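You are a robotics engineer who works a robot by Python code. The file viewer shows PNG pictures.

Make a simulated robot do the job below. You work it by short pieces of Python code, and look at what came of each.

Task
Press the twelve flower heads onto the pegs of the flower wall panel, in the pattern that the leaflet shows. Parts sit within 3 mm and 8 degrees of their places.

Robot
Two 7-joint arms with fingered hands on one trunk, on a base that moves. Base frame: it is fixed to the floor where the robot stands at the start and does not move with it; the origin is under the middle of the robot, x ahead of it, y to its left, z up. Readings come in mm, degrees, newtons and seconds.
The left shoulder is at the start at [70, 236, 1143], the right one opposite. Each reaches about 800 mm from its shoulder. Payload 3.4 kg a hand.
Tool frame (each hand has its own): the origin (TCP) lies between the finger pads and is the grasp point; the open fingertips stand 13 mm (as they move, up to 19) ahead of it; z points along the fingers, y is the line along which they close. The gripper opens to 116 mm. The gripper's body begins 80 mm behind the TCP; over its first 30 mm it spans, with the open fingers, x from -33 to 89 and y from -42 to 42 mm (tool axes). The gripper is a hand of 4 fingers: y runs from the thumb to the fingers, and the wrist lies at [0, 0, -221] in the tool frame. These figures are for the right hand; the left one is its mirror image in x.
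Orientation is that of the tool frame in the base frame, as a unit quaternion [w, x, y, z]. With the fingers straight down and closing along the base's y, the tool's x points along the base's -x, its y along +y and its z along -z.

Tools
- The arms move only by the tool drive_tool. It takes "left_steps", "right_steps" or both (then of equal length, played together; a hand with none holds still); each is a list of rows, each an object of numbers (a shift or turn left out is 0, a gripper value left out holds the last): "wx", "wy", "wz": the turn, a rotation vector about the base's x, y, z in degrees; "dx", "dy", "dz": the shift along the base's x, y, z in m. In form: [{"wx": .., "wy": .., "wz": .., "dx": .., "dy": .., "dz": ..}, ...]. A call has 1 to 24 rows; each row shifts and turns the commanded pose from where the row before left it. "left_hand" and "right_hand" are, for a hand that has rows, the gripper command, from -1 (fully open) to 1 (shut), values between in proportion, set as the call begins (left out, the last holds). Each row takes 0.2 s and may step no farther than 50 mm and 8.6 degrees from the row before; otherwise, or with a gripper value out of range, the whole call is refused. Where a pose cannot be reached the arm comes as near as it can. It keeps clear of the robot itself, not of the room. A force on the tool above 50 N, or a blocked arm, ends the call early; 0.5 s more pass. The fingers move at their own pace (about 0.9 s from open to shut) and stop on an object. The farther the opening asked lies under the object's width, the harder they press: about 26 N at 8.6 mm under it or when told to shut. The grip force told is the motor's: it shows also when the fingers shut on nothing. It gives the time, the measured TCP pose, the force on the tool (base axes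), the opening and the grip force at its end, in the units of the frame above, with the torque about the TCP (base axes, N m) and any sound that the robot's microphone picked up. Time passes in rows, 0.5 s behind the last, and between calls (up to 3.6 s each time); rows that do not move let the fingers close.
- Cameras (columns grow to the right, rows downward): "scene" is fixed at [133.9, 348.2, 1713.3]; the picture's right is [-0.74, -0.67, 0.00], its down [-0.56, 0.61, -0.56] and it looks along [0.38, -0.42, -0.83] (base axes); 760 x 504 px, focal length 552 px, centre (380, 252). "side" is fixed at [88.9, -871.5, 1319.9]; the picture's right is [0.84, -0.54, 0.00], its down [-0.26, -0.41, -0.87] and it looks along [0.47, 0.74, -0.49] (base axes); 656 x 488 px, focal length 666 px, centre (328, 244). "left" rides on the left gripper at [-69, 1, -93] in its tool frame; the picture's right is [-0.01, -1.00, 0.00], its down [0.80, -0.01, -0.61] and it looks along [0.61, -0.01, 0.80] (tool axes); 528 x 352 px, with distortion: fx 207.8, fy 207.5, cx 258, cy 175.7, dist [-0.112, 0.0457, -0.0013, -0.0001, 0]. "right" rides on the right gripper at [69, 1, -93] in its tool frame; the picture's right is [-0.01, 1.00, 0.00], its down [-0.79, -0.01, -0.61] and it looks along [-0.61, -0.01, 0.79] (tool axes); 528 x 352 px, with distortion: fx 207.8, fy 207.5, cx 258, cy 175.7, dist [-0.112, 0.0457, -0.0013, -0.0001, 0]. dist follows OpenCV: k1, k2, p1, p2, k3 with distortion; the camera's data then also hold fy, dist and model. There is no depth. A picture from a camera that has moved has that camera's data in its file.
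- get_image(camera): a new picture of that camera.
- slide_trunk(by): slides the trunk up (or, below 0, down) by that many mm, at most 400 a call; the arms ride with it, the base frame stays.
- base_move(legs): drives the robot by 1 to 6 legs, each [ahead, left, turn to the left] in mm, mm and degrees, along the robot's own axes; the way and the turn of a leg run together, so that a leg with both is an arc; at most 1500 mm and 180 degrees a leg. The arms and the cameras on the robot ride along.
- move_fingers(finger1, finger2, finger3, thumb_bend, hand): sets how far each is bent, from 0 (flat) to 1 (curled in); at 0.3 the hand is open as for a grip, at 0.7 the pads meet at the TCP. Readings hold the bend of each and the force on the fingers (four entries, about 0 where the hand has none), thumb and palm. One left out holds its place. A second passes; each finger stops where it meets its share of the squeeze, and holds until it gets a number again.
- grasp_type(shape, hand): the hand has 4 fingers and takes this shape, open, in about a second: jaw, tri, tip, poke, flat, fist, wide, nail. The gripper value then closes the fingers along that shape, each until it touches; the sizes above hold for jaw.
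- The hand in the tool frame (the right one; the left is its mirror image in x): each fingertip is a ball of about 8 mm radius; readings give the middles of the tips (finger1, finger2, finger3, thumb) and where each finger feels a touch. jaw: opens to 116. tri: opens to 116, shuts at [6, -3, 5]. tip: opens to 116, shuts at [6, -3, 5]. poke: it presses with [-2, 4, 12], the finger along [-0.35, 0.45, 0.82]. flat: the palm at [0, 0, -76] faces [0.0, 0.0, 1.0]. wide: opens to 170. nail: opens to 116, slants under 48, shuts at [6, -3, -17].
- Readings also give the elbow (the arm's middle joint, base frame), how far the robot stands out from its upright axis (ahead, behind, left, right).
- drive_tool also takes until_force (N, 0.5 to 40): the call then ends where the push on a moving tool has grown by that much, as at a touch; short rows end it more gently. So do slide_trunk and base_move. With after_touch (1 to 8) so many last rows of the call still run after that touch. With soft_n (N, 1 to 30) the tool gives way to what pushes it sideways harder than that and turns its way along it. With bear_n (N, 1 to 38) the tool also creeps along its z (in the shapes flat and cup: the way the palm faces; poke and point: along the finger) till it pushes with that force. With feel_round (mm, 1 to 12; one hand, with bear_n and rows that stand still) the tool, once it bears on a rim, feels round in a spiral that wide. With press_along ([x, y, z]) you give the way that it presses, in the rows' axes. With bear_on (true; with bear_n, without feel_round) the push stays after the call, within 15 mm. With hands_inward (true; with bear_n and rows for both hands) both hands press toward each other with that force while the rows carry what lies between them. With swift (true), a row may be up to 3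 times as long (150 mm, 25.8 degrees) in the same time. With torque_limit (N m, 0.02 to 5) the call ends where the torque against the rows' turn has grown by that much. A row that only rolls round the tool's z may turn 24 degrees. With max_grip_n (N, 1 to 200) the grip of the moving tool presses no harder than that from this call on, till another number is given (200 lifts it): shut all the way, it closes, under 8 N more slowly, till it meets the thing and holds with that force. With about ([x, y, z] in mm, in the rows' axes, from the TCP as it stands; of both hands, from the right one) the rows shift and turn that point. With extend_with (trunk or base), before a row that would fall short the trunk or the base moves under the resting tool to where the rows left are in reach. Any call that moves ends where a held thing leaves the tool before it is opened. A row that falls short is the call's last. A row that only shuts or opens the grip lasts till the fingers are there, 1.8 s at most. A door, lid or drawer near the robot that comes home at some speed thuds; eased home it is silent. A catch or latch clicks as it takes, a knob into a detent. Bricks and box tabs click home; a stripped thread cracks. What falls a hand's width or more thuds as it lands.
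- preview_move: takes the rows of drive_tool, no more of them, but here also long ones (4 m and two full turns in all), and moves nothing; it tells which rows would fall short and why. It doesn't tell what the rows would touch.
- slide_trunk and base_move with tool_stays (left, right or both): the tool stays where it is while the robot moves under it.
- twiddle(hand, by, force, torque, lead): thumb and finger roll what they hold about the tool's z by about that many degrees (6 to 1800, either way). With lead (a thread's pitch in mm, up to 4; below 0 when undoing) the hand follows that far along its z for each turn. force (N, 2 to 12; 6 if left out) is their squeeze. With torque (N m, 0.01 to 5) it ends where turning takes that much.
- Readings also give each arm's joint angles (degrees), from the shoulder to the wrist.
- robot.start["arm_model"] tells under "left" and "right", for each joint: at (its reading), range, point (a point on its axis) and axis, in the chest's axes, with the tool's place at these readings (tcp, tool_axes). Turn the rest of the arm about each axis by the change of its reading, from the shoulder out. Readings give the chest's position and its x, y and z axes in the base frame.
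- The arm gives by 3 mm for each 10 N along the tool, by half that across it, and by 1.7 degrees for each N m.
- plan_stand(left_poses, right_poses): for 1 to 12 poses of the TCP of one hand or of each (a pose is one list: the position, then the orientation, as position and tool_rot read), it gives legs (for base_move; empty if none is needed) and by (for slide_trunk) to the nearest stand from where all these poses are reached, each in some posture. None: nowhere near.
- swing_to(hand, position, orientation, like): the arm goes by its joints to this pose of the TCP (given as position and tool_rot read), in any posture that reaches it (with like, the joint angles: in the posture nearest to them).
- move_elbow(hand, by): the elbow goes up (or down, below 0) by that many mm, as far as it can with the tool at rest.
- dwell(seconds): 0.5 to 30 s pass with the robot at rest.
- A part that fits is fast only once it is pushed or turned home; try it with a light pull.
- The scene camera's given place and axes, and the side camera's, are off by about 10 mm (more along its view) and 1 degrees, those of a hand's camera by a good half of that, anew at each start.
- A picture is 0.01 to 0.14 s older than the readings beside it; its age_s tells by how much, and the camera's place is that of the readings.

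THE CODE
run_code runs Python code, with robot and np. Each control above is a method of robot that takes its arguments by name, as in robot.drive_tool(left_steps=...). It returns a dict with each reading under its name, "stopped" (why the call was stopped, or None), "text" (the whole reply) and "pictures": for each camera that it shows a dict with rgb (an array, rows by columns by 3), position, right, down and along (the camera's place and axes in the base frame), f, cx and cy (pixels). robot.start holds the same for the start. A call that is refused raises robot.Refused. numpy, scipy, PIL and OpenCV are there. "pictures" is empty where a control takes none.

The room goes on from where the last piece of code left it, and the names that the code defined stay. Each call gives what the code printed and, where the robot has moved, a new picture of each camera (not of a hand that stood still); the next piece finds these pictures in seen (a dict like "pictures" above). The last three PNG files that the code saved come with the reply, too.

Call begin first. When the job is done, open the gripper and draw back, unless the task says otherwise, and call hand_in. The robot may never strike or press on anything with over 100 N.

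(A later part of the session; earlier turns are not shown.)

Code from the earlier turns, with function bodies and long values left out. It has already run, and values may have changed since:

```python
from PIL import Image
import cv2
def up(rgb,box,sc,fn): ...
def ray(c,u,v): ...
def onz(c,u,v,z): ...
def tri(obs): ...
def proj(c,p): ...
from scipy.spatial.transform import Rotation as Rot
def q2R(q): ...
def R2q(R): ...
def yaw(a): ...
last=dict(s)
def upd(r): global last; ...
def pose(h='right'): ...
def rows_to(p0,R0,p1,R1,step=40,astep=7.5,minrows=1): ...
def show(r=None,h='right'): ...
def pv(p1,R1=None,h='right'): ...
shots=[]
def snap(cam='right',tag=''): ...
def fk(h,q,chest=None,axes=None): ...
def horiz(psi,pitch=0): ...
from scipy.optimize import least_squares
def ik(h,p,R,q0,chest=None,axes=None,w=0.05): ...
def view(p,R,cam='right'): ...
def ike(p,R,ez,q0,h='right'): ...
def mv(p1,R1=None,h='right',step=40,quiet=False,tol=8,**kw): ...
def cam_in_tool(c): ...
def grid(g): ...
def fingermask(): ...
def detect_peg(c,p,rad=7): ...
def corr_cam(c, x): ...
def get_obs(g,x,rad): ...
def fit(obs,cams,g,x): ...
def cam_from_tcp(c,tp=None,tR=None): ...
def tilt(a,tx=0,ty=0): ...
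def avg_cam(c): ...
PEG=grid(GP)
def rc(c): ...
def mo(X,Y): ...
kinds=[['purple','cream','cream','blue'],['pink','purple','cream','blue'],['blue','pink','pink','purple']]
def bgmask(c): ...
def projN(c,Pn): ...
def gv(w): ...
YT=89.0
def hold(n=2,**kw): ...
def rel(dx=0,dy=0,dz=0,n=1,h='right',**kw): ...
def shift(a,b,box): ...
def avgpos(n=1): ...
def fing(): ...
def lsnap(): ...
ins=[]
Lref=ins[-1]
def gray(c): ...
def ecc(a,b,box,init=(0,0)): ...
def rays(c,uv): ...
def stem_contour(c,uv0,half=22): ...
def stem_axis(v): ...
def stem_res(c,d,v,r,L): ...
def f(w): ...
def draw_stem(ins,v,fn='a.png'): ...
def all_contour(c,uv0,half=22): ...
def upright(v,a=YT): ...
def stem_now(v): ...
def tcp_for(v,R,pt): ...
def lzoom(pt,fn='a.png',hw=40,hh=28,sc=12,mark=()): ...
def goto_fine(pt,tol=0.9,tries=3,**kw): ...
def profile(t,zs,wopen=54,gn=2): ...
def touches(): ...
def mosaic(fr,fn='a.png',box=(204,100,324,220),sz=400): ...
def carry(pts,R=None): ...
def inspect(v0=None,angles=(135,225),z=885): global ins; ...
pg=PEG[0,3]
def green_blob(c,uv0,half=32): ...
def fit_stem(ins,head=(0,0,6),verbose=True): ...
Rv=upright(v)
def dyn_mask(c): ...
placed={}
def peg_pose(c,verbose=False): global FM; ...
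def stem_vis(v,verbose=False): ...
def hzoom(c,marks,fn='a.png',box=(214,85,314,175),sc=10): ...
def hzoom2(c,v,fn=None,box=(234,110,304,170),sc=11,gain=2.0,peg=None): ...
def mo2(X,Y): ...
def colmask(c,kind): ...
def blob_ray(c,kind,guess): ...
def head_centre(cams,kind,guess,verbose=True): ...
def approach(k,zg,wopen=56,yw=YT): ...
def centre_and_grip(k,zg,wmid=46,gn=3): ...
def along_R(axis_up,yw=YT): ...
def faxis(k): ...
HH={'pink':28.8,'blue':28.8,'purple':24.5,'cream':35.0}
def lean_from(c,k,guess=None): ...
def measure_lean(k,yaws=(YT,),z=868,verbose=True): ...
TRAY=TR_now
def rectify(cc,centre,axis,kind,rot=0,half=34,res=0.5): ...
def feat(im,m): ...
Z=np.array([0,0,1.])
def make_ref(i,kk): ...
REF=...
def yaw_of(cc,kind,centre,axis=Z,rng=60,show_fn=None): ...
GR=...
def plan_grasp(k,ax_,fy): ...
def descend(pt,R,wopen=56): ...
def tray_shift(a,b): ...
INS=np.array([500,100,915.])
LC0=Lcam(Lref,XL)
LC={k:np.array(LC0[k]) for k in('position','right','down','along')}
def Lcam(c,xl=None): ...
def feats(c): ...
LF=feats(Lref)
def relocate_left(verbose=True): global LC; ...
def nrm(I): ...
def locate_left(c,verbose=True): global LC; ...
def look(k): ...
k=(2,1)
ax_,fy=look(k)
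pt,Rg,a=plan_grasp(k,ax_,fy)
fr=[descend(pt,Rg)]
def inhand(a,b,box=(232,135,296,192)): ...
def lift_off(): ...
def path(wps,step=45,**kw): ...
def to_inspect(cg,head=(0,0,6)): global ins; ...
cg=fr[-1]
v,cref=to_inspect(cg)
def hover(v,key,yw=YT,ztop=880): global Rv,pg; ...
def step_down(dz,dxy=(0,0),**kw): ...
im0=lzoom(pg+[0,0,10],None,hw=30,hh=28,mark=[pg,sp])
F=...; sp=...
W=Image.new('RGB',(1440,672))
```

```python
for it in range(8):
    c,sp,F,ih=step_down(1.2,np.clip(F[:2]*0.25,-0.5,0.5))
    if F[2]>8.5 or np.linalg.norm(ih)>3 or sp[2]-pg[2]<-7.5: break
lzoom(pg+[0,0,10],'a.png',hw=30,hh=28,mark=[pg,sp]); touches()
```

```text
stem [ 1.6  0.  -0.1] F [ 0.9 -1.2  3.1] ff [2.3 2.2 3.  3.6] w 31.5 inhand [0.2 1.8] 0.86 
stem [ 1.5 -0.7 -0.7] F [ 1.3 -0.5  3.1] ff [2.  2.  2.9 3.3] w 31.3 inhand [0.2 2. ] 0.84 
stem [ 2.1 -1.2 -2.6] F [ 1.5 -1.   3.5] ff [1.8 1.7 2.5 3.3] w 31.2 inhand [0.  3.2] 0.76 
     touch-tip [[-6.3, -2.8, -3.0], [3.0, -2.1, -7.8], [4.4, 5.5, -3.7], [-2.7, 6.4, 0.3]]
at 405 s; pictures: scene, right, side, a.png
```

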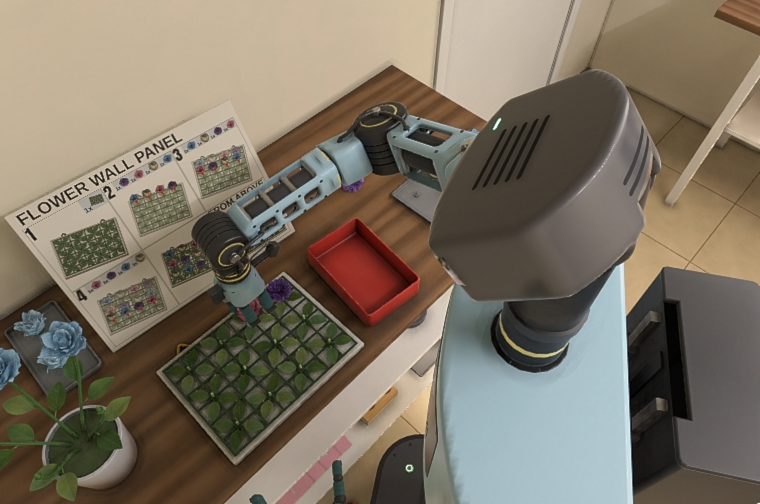

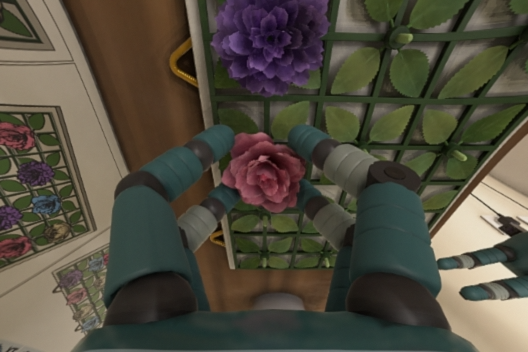

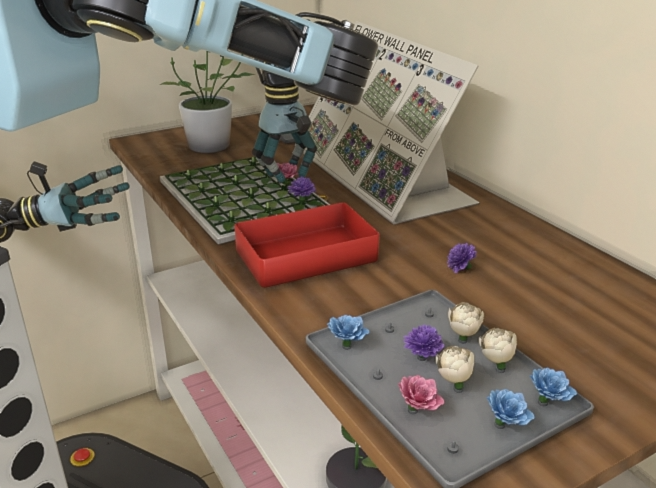

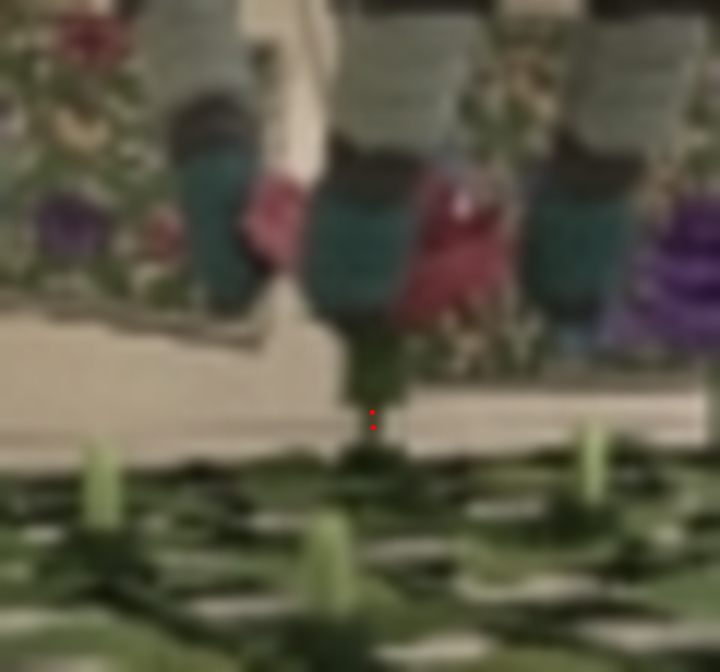

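```python
hold(3,right_hand=gv(48)); fing()
rel(0,0,55,n=4)
im0=lzoom(pg+[0,0,15],None,hw=30,hh=28,mark=[pg,pg+[0,0,40]])
upd(robot.grasp_type(shape='tri',hand='right'))
hold(1,right_hand=1,max_grip_n=15); hold(2); fing()
im1=lzoom(pg+[0,0,45],None,hw=30,hh=28,mark=[pg+[0,0,40]])
W=Image.new('RGB',(1440,672)); W.paste(im0,(0,0)); W.paste(im1,(720,0)); W.save('a.png')
```

```text
w 47.8 g 0.1 ff [0.1, 0.1, 0.0, 0.1, 0.1, 0.0] tips [[19.1, 31.9, 4.6], [-19.5, 31.9, 4.6], [-18.6, -30.5, 4.2], [18.5, -32.5, 4.2]] F [0.7, -0.6, 0.7] T [-0.02, 0.01, 0.0]
w 0.3 g 15.0 ff [0.0, 0.0, 0.0, 0.0, 0.0, 0.1] tips [[19.2, 6.6, 5.4], [-18.6, 4.8, 4.3], [-18.4, -5.1, 3.9], [19.0, -2.6, 4.1]] F [0.7, -0.4, -0.1] T [-0.01, -0.02, 0.0]
at 414 s; pictures: scene, right, side, a.png
```

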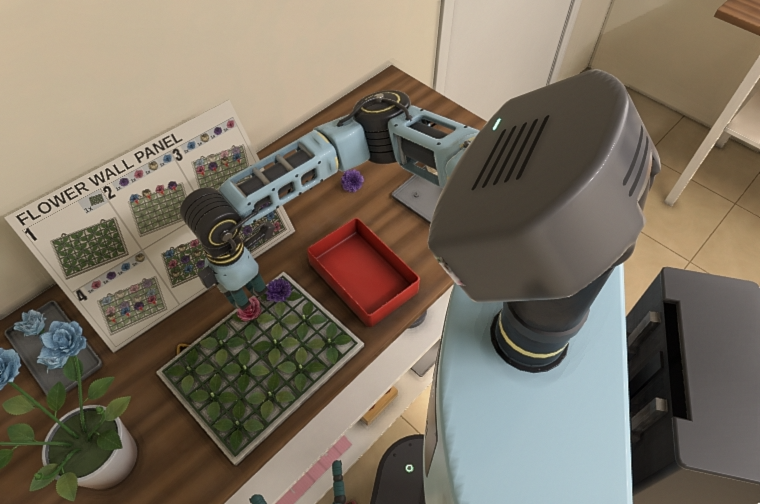

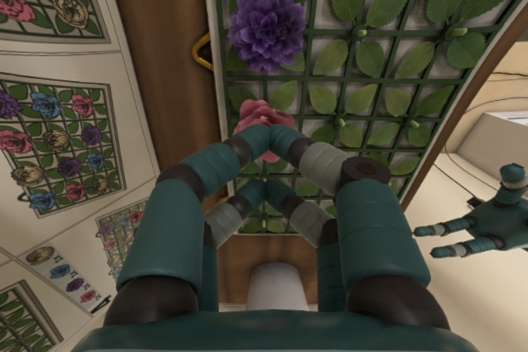

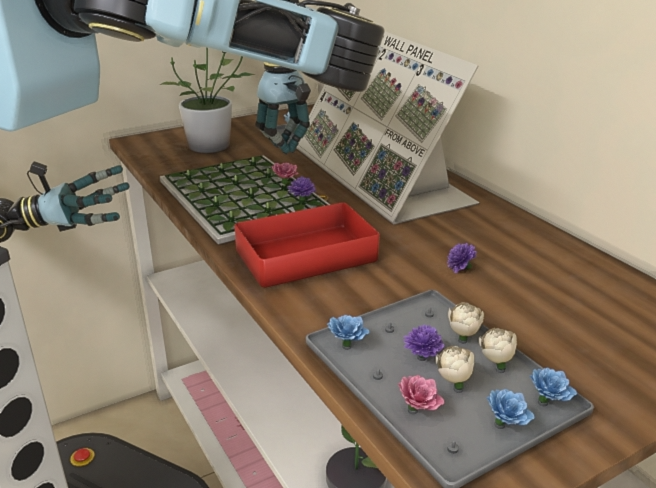

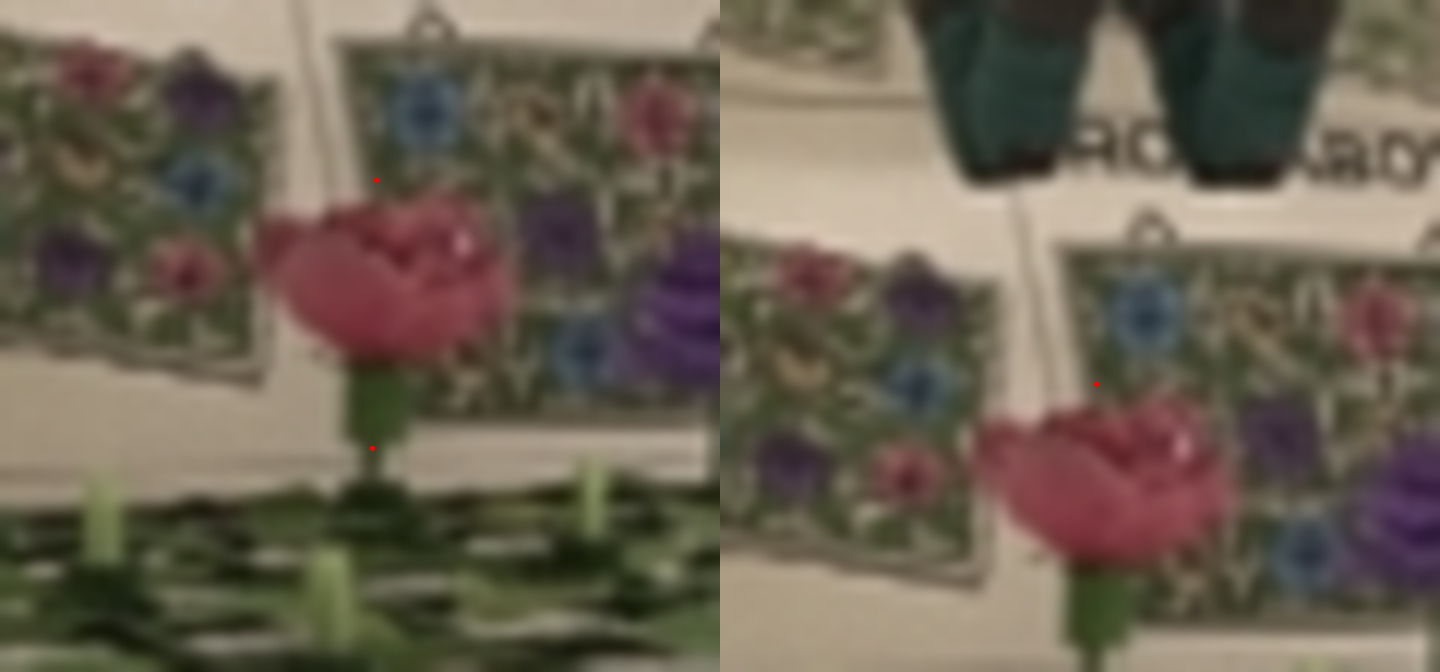

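```python
def top_press(key,ztop,fmax=13,yw=YT,tl=-10,verbose=True):
    pg=PEG[key]; R=yaw(yw)*Rot.from_euler('y',tl,degrees=True)
    tips=np.array(last['right_fingertips']); pad=np.array([19,(tips[0,1]+tips[3,1])/2,4.6])
    tgt=np.array([pg[0],pg[1],ztop+8+8])
    path([(tgt+[0,0,12]-R.apply(pad),R)],step=20)
    c=snap(); p,Rr,_=peg_pose(c); rel(*(tgt-p-Rr.apply(pad)),n=2)
    c=snap(); p,Rr,_=peg_pose(c); e=tgt-p-Rr.apply(pad)
    if np.linalg.norm(e[:2])>1.2: rel(e[0],e[1],0)
    log=[]
    rel(0,0,-4.5)
    for it in range(14):
        upd(robot.drive_tool(right_steps=[dict(dz=-0.0015),{},{}]))
        c=snap(); p,Rr,_=peg_pose(c); q=p+Rr.apply(pad); F=np.array(last['right_mean force'])
        log.append((round(float(q[2]-8),1),round(float(F[2]),1)))
        if F[2]>fmax or np.linalg.norm(F[:2])>4: break
    print('press (pad bottom z, N)',log,'side',F[:2],'off',(q-pg)[:2])
    im=lzoom(pg+[0,0,15],None,hw=30,hh=28,mark=[pg])
    rel(0,0,40,n=4); return im
im0=top_press((0,2),844.5)
im1=lzoom(pg+[0,0,15],None,hw=30,hh=28,mark=[pg,pg+[0,0,40]])
W=Image.new('RGB',(1440,672)); W.paste(im0,(0,0)); W.paste(im1,(720,0)); W.save('a.png')
```

```text
press (pad bottom z, N) [(846.6, -0.1), (845.3, 1.9), (845.4, 3.3), (844.5, 4.7), (843.6, 6.8), (841.1, 6.5), (839.6, 6.4), (839.4, 7.0), (839.3, 10.3), (838.9, 14.0)] side [ 1.5 -0.7] off [ 1.3 -0.6]
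at 425 s; pictures: scene, right, side, a.png
```

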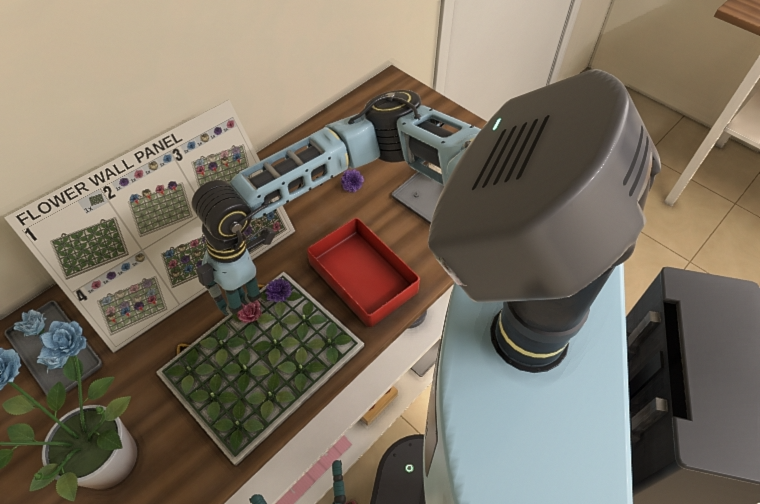

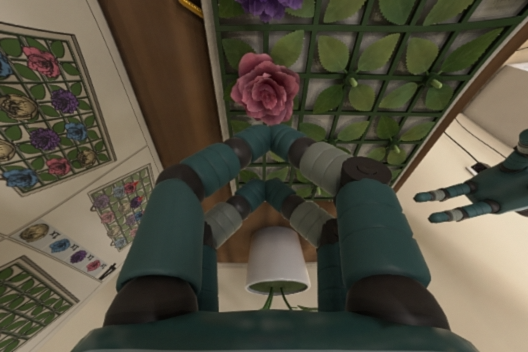

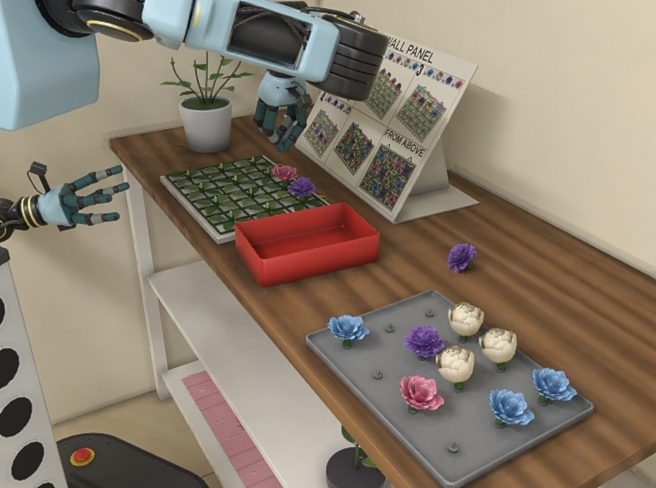

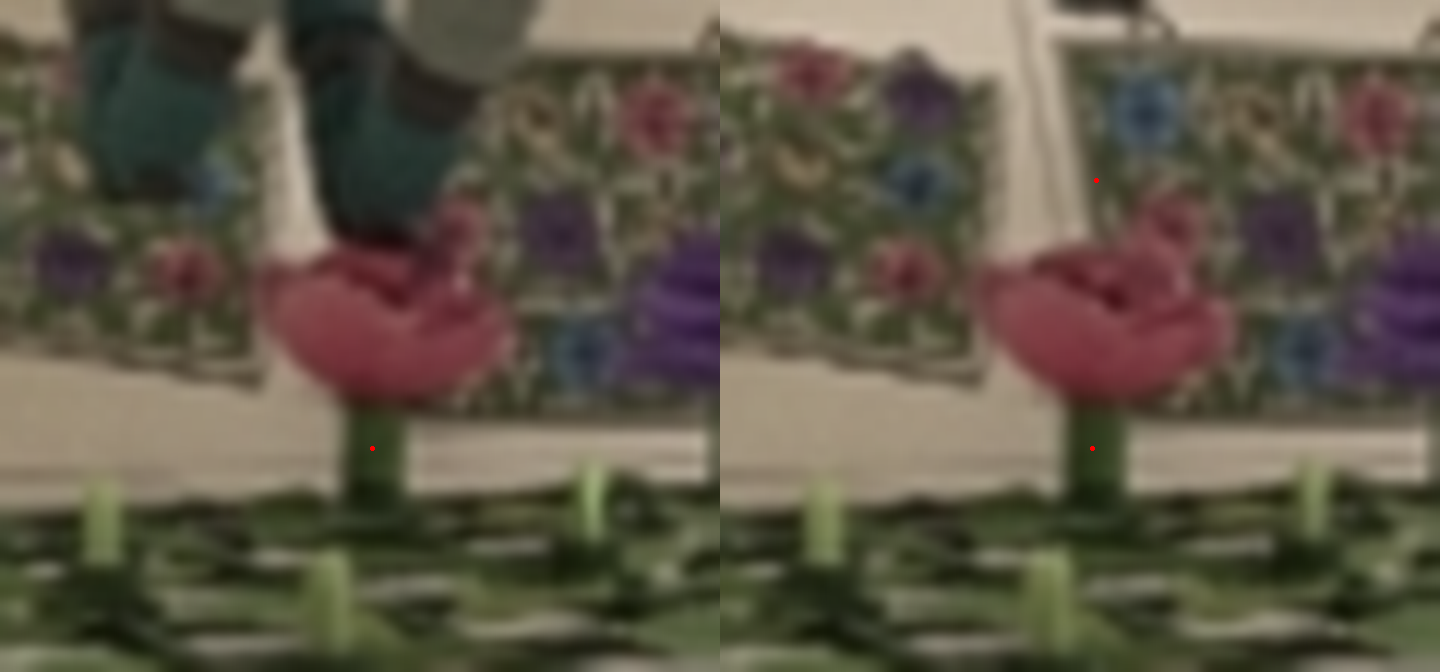

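```python
placed[(0,2)]='pink'
rel(0,0,15); upd(robot.grasp_type(shape='jaw',hand='right'))
def check_yaw(key,fn='c.png',z=892,dy=0):
    pg=PEG[key]; kind=placed[key]
    mv([pg[0],pg[1]+dy,z],yaw(YT),quiet=True,right_hand=gv(70)); hold(1); c=snap(); cc=rc(c)
    cen=np.array([pg[0],pg[1],801+HH[kind]-1.5]); r=blob_ray(cc,kind,cen)
    if r is not None:
        o,d,req=r; q=o+d*(cen[2]-o[2])/d[2]; print(key,kind,'centre off',(q-cen)[:2],'req',round(req,1),end=' ')
    else: q=cen
    y=yaw_of(cc,kind,q,show_fn=fn); print('yaw',y); return y
check_yaw((0,2),'b.png'); check_yaw((0,3),'a.png')
carry([[620,-100,905],[620,-300,900]])
k=(0,1); ax_,fy=look(k)
```

```text
(0, 2) pink centre off [ 1.4 -2.7] req 22.3 yaw (-13.0, 0.932, array([-13., -15.]))
(0, 3) purple centre off [ 0.  -2.2] req 22.8 yaw (5.0, 0.942, array([5.]))
  lean [2.5 1.3] req 24.3
  yaw (15.0, 0.788, array([21., 11.]))
at 435 s; pictures: scene, right, side, b.png, a.png, c.png
```

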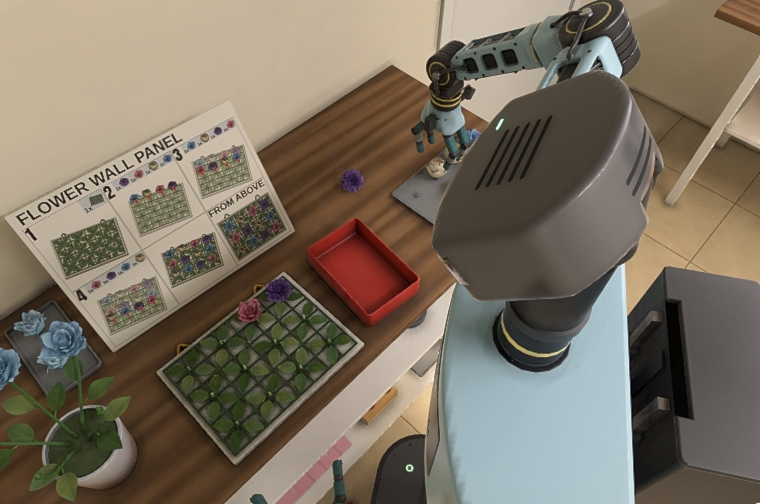

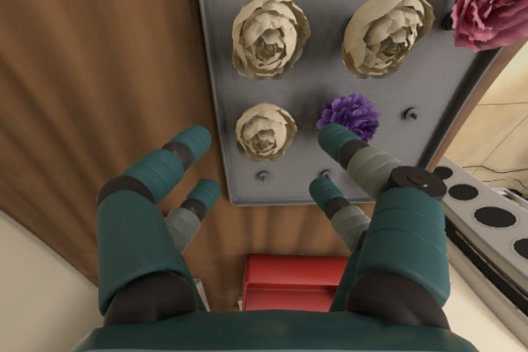

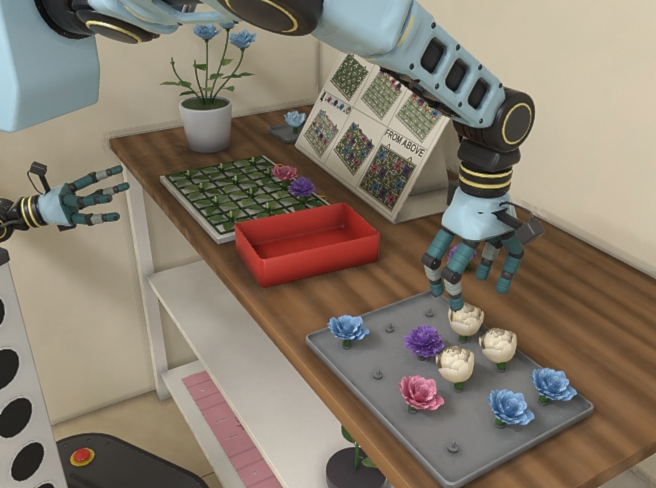

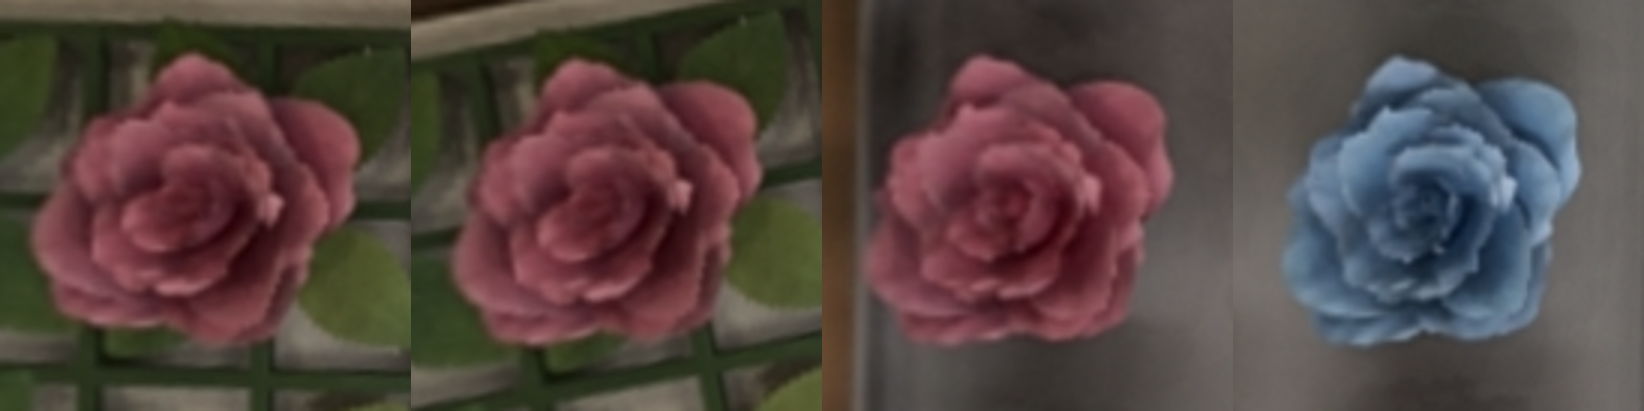

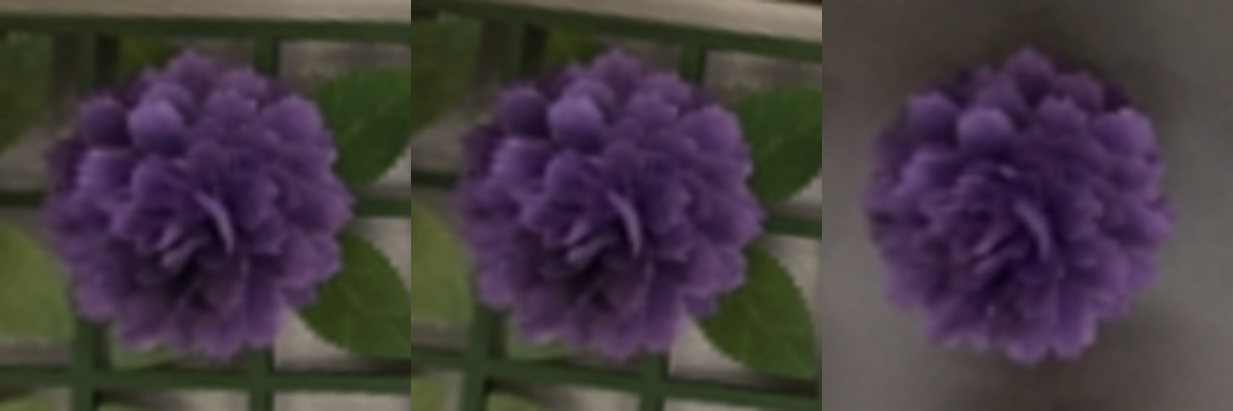

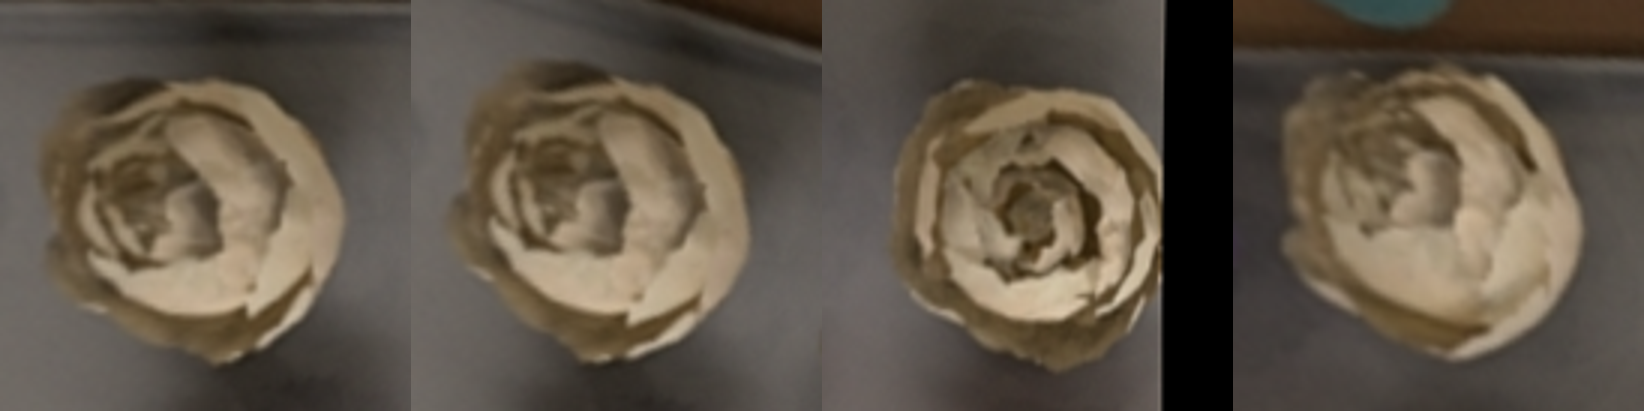

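```python
REF['cream']=REF['cream'][:1]
def cream_yaw(cen,axis=Z,fn='c.png'):
    mv([cen[0],cen[1]+56,cen[2]+74],yaw(YT),quiet=True); hold(1); cc=rc(snap())
    y=yaw_of(cc,'cream',cen,Z,show_fn=fn); print('  cream yaw',y); return y[0]+1
fy=cream_yaw(TRAY[k]+ax_*35)
GR['cream'].update(h=37)
pt,Rg,a=plan_grasp(k,ax_,fy)
fr=[descend(pt,Rg)]
hold(1,right_hand=1,max_grip_n=3); fing(); touches(); fr.append(snap())
mosaic(fr,sz=500)
```

```text
cream yaw (-1.0, 0.968, array([-1.]))
grasp err [ 0.  -0.3  0.7]
w 23.1 g 3.2 ff [2.9, 3.4, 4.0, 0.1, 2.3, 0.0] tips [[18.9, 20.0, 4.9], [-18.7, 19.0, 4.9], [-18.8, -23.8, 5.7], [18.9, -18.3, 5.4]] F [-0.3, 0.2, -0.7] T [0.0, 0.0, 0.02]
     touch-tip [[-5.5, -3.0, -2.7], [3.9, -4.6, -1.6], [2.9, 5.1, -3.5], [-4.7, 4.8, -0.9]]
at 443 s; pictures: scene, right, side, c.png, a.png
```

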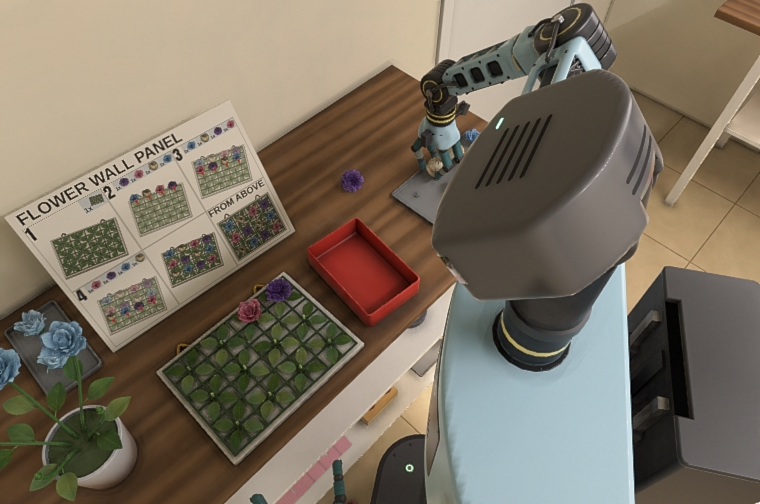

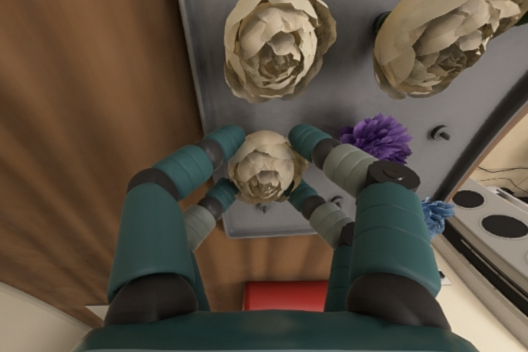

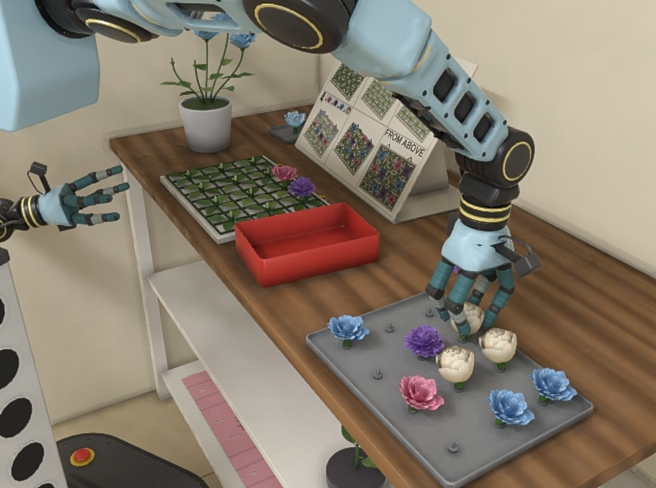

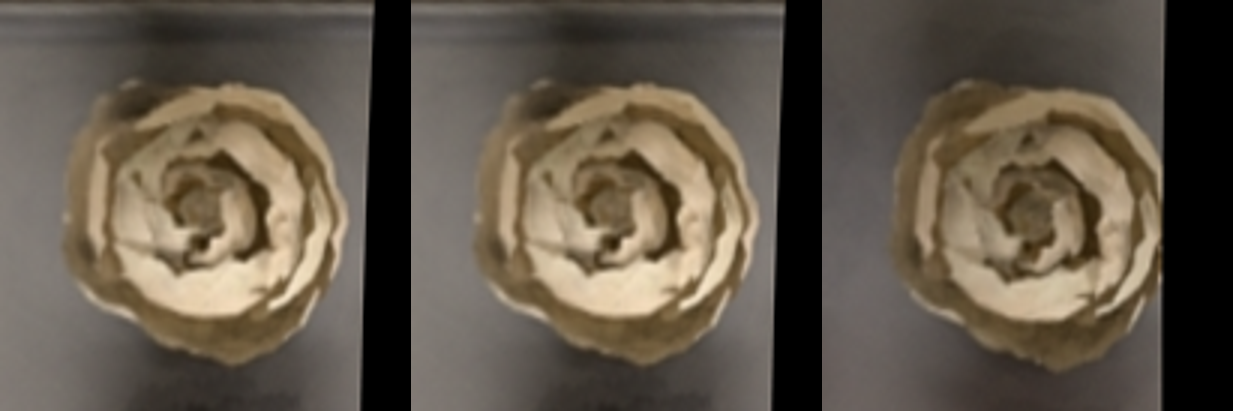

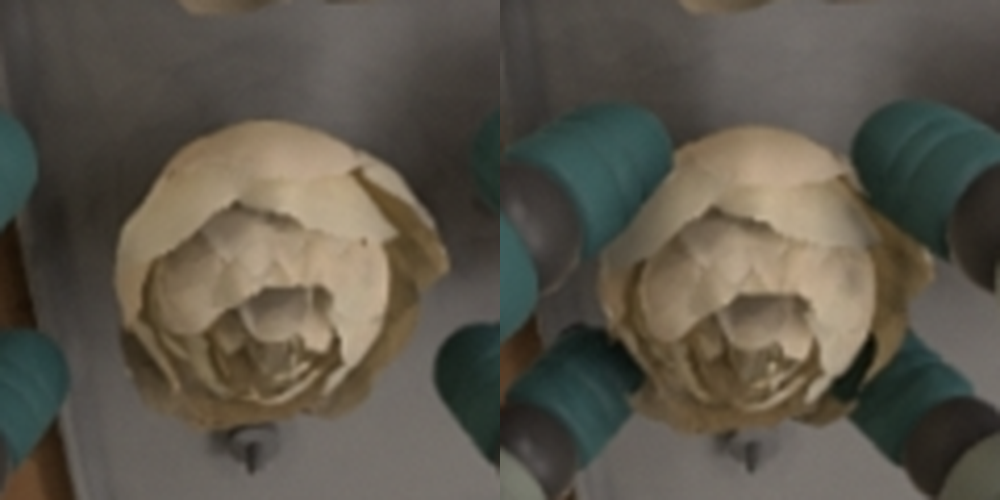

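```python
hold(2,right_hand=gv(42)); rel(0,0,5.5); fr=[snap()]; print(avgpos()[1]-pt)
hold(1,right_hand=1,max_grip_n=3); fing(); touches(); fr.append(snap())
mosaic(fr,sz=500)
```

```text
[-0.6 -1.7  5.8]
w 24.9 g 3.9 ff [1.1, 1.8, 1.5, 0.1, 1.3, 0.0] tips [[18.9, 24.0, 5.1], [-18.8, 21.9, 5.4], [-18.7, -24.4, 4.4], [19.9, -17.6, 5.2]] F [0.6, -0.3, -0.3] T [0.05, 0.0, -0.04]
     touch-tip [[-5.5, -4.2, -1.7], [4.8, -4.6, -1.1], [3.6, 5.6, 1.1], [-6.7, 4.4, -1.7]]
at 446 s; pictures: scene, right, side, a.png
```

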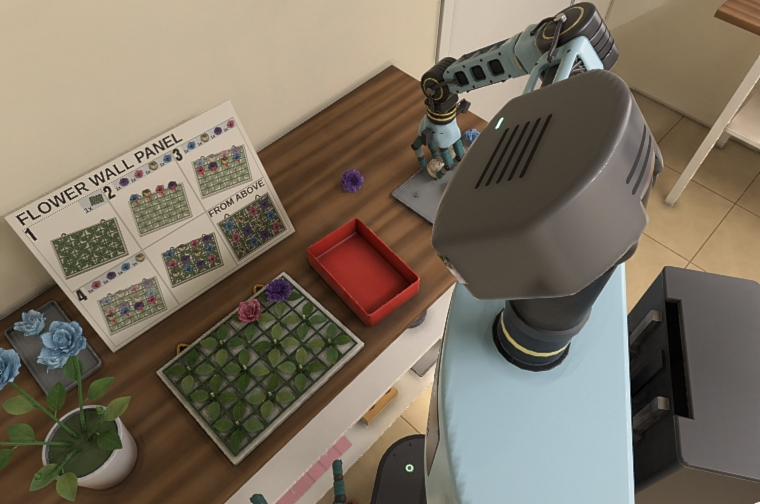

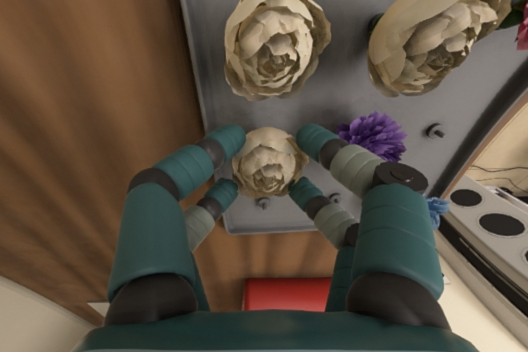

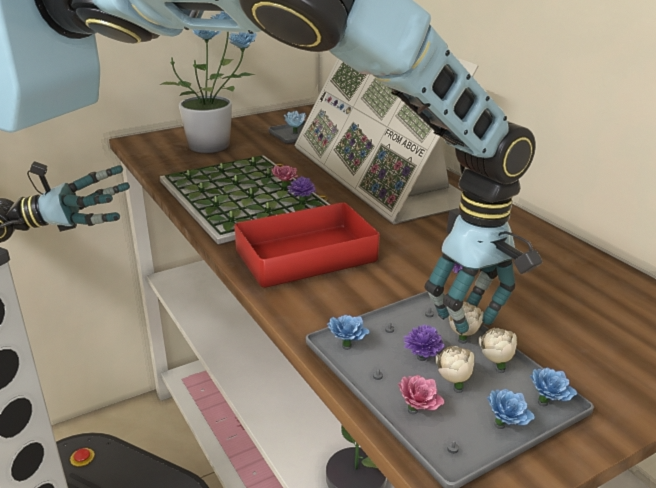

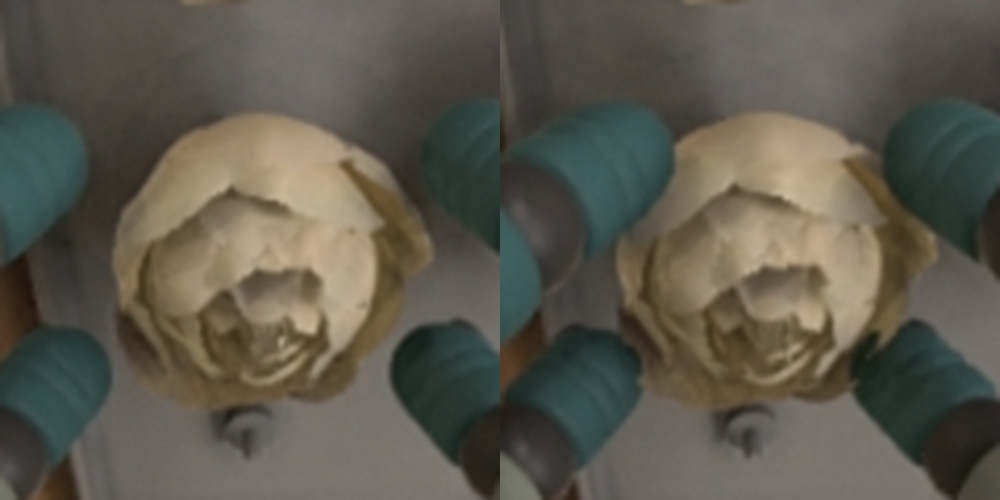

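```python
GR['cream'].update(h=42.5)
def engage(key,yw=YT):
    global c,sp,F
    c,sp=hover(v,key,yw); ih0=inhand(cref,c); print('inhand at hover',ih0)
    im0=lzoom(pg+[0,0,10],None,hw=30,hh=28,mark=[pg,sp]); F=np.zeros(3)
    if np.linalg.norm(ih0[0])>1.3:
        im0.save('b.png'); raise RuntimeError('moved in hand')
    for it in range(8):
        e=(pg-sp)[:2] if sp[2]-pg[2]>6 else np.zeros(2)
        c,sp,F,ih=step_down(1.3,e*0.6 if np.linalg.norm(e)>0.4 else (0,0))
        if F[2]>2.8 or np.linalg.norm(ih)>1.6 or sp[2]-pg[2]<1: break
    W=Image.new('RGB',(1440,672)); W.paste(im0,(0,0)); W.paste(lzoom(pg+[0,0,10],None,hw=30,hh=28,mark=[pg,sp]),(720,0)); W.save('b.png')
cg=fr[-1]
lift_off()
v,cref=to_inspect(cg)
assert abs(v[3])<12 and abs(v[4])<12 and 38<v[2]<50
engage((0,1))
```

```text
in hand (array([-1.2,  0.5]), 0.76) [2.4, 2.9, 3.0, 0.0, 2.1, 0.0]
  in hand (array([-1.2,  0.5]), 0.83) [2.4, 2.8, 3.1, 0.0, 2.1, 0.0]
     touch-tip [[-5.5, -5.1, 0.0], [3.1, -4.5, -1.2], [3.0, 4.7, -0.2], [-4.1, 5.8, -0.9]]
  left cam [0.6, -0.03, 0.38, -0.04, -0.01, 0.02] med 0.03
  left cam [0.56, -0.01, 0.38, -0.03, 0.0, 0.02] med 0.03
stem [-0.75, -0.47, 42.52, -0.84, -2.56] r 4.84 rms 0.12 n [46, 45] off [ 0.  -0.  -0.1  0.   0.   0.1]
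   pegs [(1, 1), (1, 2)] [ 0.2  0.  -0.1 -0. ] corr [-0.3  0.6  0.2]
hover [ 0.3 -1.  12. ]
      [ 0.3  0.4 10.4]
      [-0.1  0.2  8.1]
inhand at hover (array([0., 0.]), 0.95)
stem [0.5 0.8 6.3] F [ 0.3  0.  -0.1] ff [2.4 2.9 3.  2.1] w 25.1 inhand [0. 0.] 0.95 
stem [ 0.2 -0.6  4.7] F [-0.7  0.2  0.1] ff [2.3 3.1 3.  2. ] w 25.0 inhand [0. 0.] 0.95 
stem [ 0.4 -0.5  4.1] F [-0.6  0.5  0.6] ff [2.4 3.4 3.  1.9] w 25.0 inhand [0. 0.] 0.94 
stem [ 0.  -0.2  3.1] F [-0.9 -0.   1.8] ff [2.6 3.6 3.6 3.2] w 25.7 inhand [0.5 0.8] 0.93 
stem [0.2 0.6 2.3] F [-1.  -0.2  2.9] ff [3.1 3.5 3.3 3.3] w 25.8 inhand [0.5 1. ] 0.92
at 462 s; pictures: scene, right, side, a.png, b.png
```

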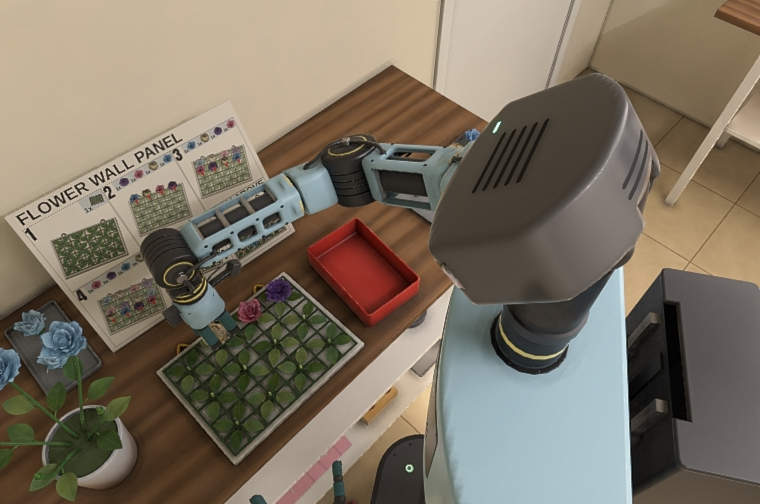

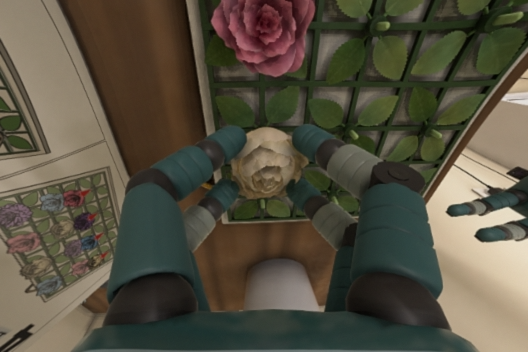

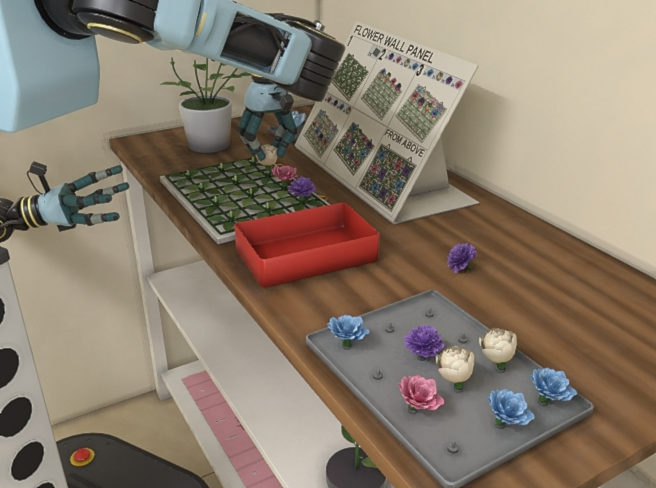

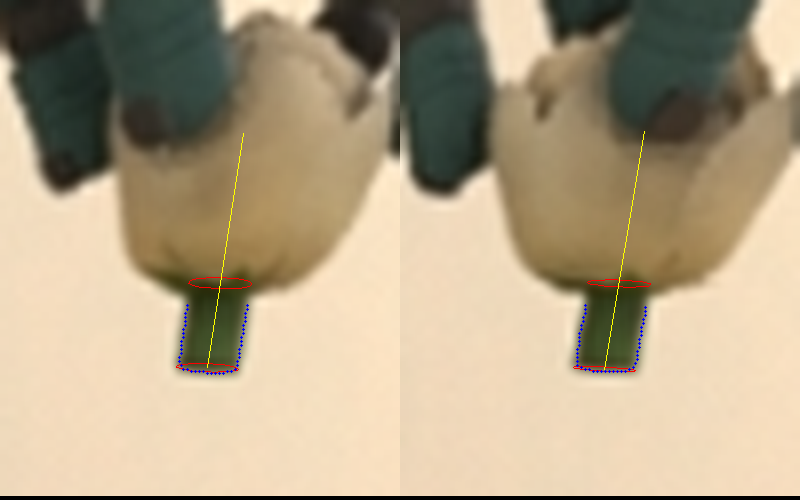

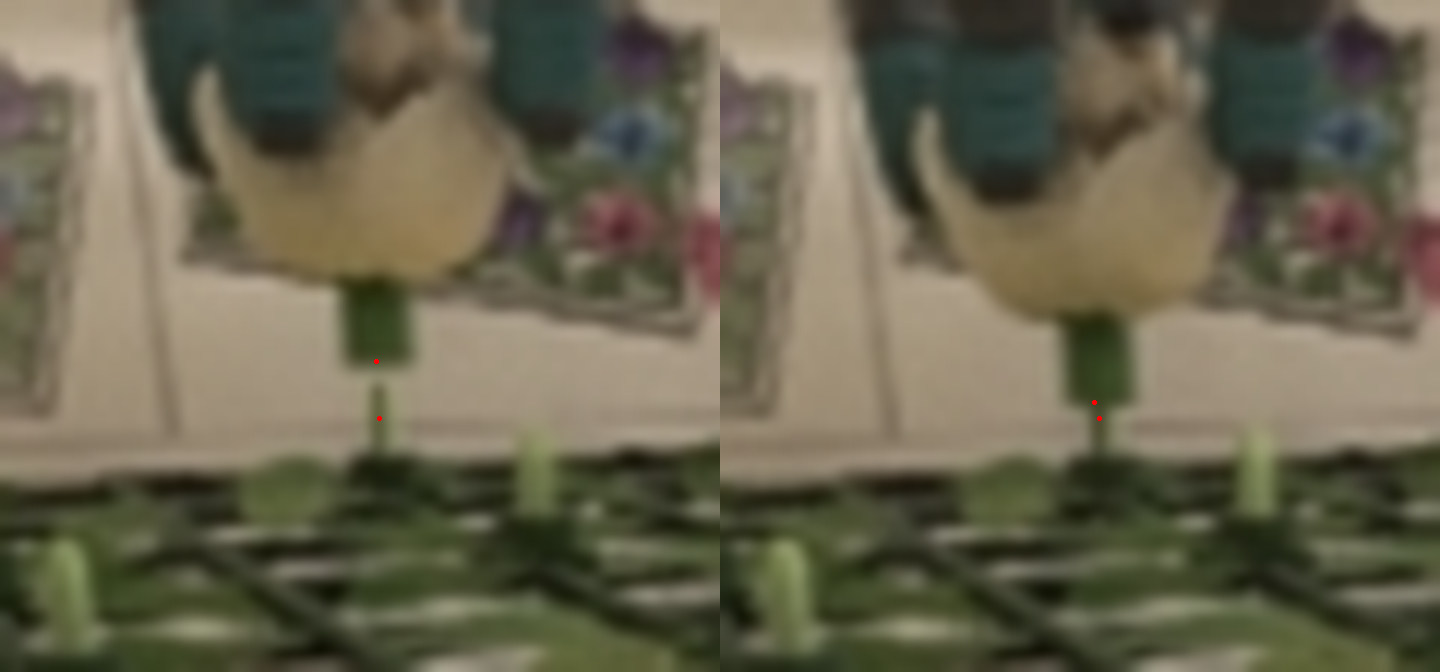

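```python
def push_on(n=12):
    global c,sp,F
    for it in range(n):
        c,sp,F,ih=step_down(1.3,np.clip(F[:2]*0.2,-0.4,0.4))
        if F[2]>10.5 or np.linalg.norm(ih)>3 or sp[2]-pg[2]<-9: break
    touches(); return lzoom(pg+[0,0,12],'a.png',hw=30,hh=32,mark=[pg,sp])
push_on()
```

```text
stem [-0.9  0.2  1.7] F [-0.2  0.3  3.2] ff [2.9 3.3 3.8 3.1] w 25.8 inhand [0.5 1. ] 0.92 
stem [-0.6  0.4  0.5] F [-0.3  0.1  3.3] ff [3.  3.4 3.8 3.2] w 25.8 inhand [0.5 1.2] 0.92 
stem [-0.2  0.5 -0. ] F [-0.6  0.1  4.9] ff [3.1 3.5 3.5 3.1] w 25.8 inhand [0.5 1.2] 0.93 
stem [-0.9  0.4 -0.9] F [0.2 0.3 6.5] ff [3.1 3.4 4.  3.2] w 25.8 inhand [0.5 1.5] 0.92 
stem [-1.   0.8 -1.4] F [ 0.5 -0.7  7.3] ff [3.3 3.3 4.  3.2] w 26.4 inhand [0.5 2. ] 0.9 
stem [-0.4  0.4 -3.6] F [0.2 0.4 6.6] ff [3.2 3.6 3.9 3.3] w 26.4 inhand [0.8 1.8] 0.91 
stem [-1.   0.3 -5.6] F [0.  0.5 5.8] ff [3.2 3.3 3.9 3.5] w 26.4 inhand [0.5 1.8] 0.9 HEARD
stem [-0.8  0.4 -5.6] F [ 0.2 -0.7  7.5] ff [3.2 3.9 4.1 3.1] w 26.4 inhand [0.5 2. ] 0.9 
stem [-1.   0.4 -7.1] F [ 0.5 -0.6  9.4] ff [2.8 4.  4.3 3. ] w 26.6 inhand [-0.5  2.8] 0.87 
stem [-0.5  0.8 -7.8] F [0.6 0.5 9.6] ff [2.3 4.2 4.1 2.6] w 26.6 inhand [-0.2  4. ] 0.82 
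     touch-tip [[-5.2, -3.4, -1.9], [4.0, -3.4, -1.9], [3.5, 4.5, -1.0], [-4.0, 5.1, -0.9]]
at 469 s; pictures: scene, right, side, a.png
```

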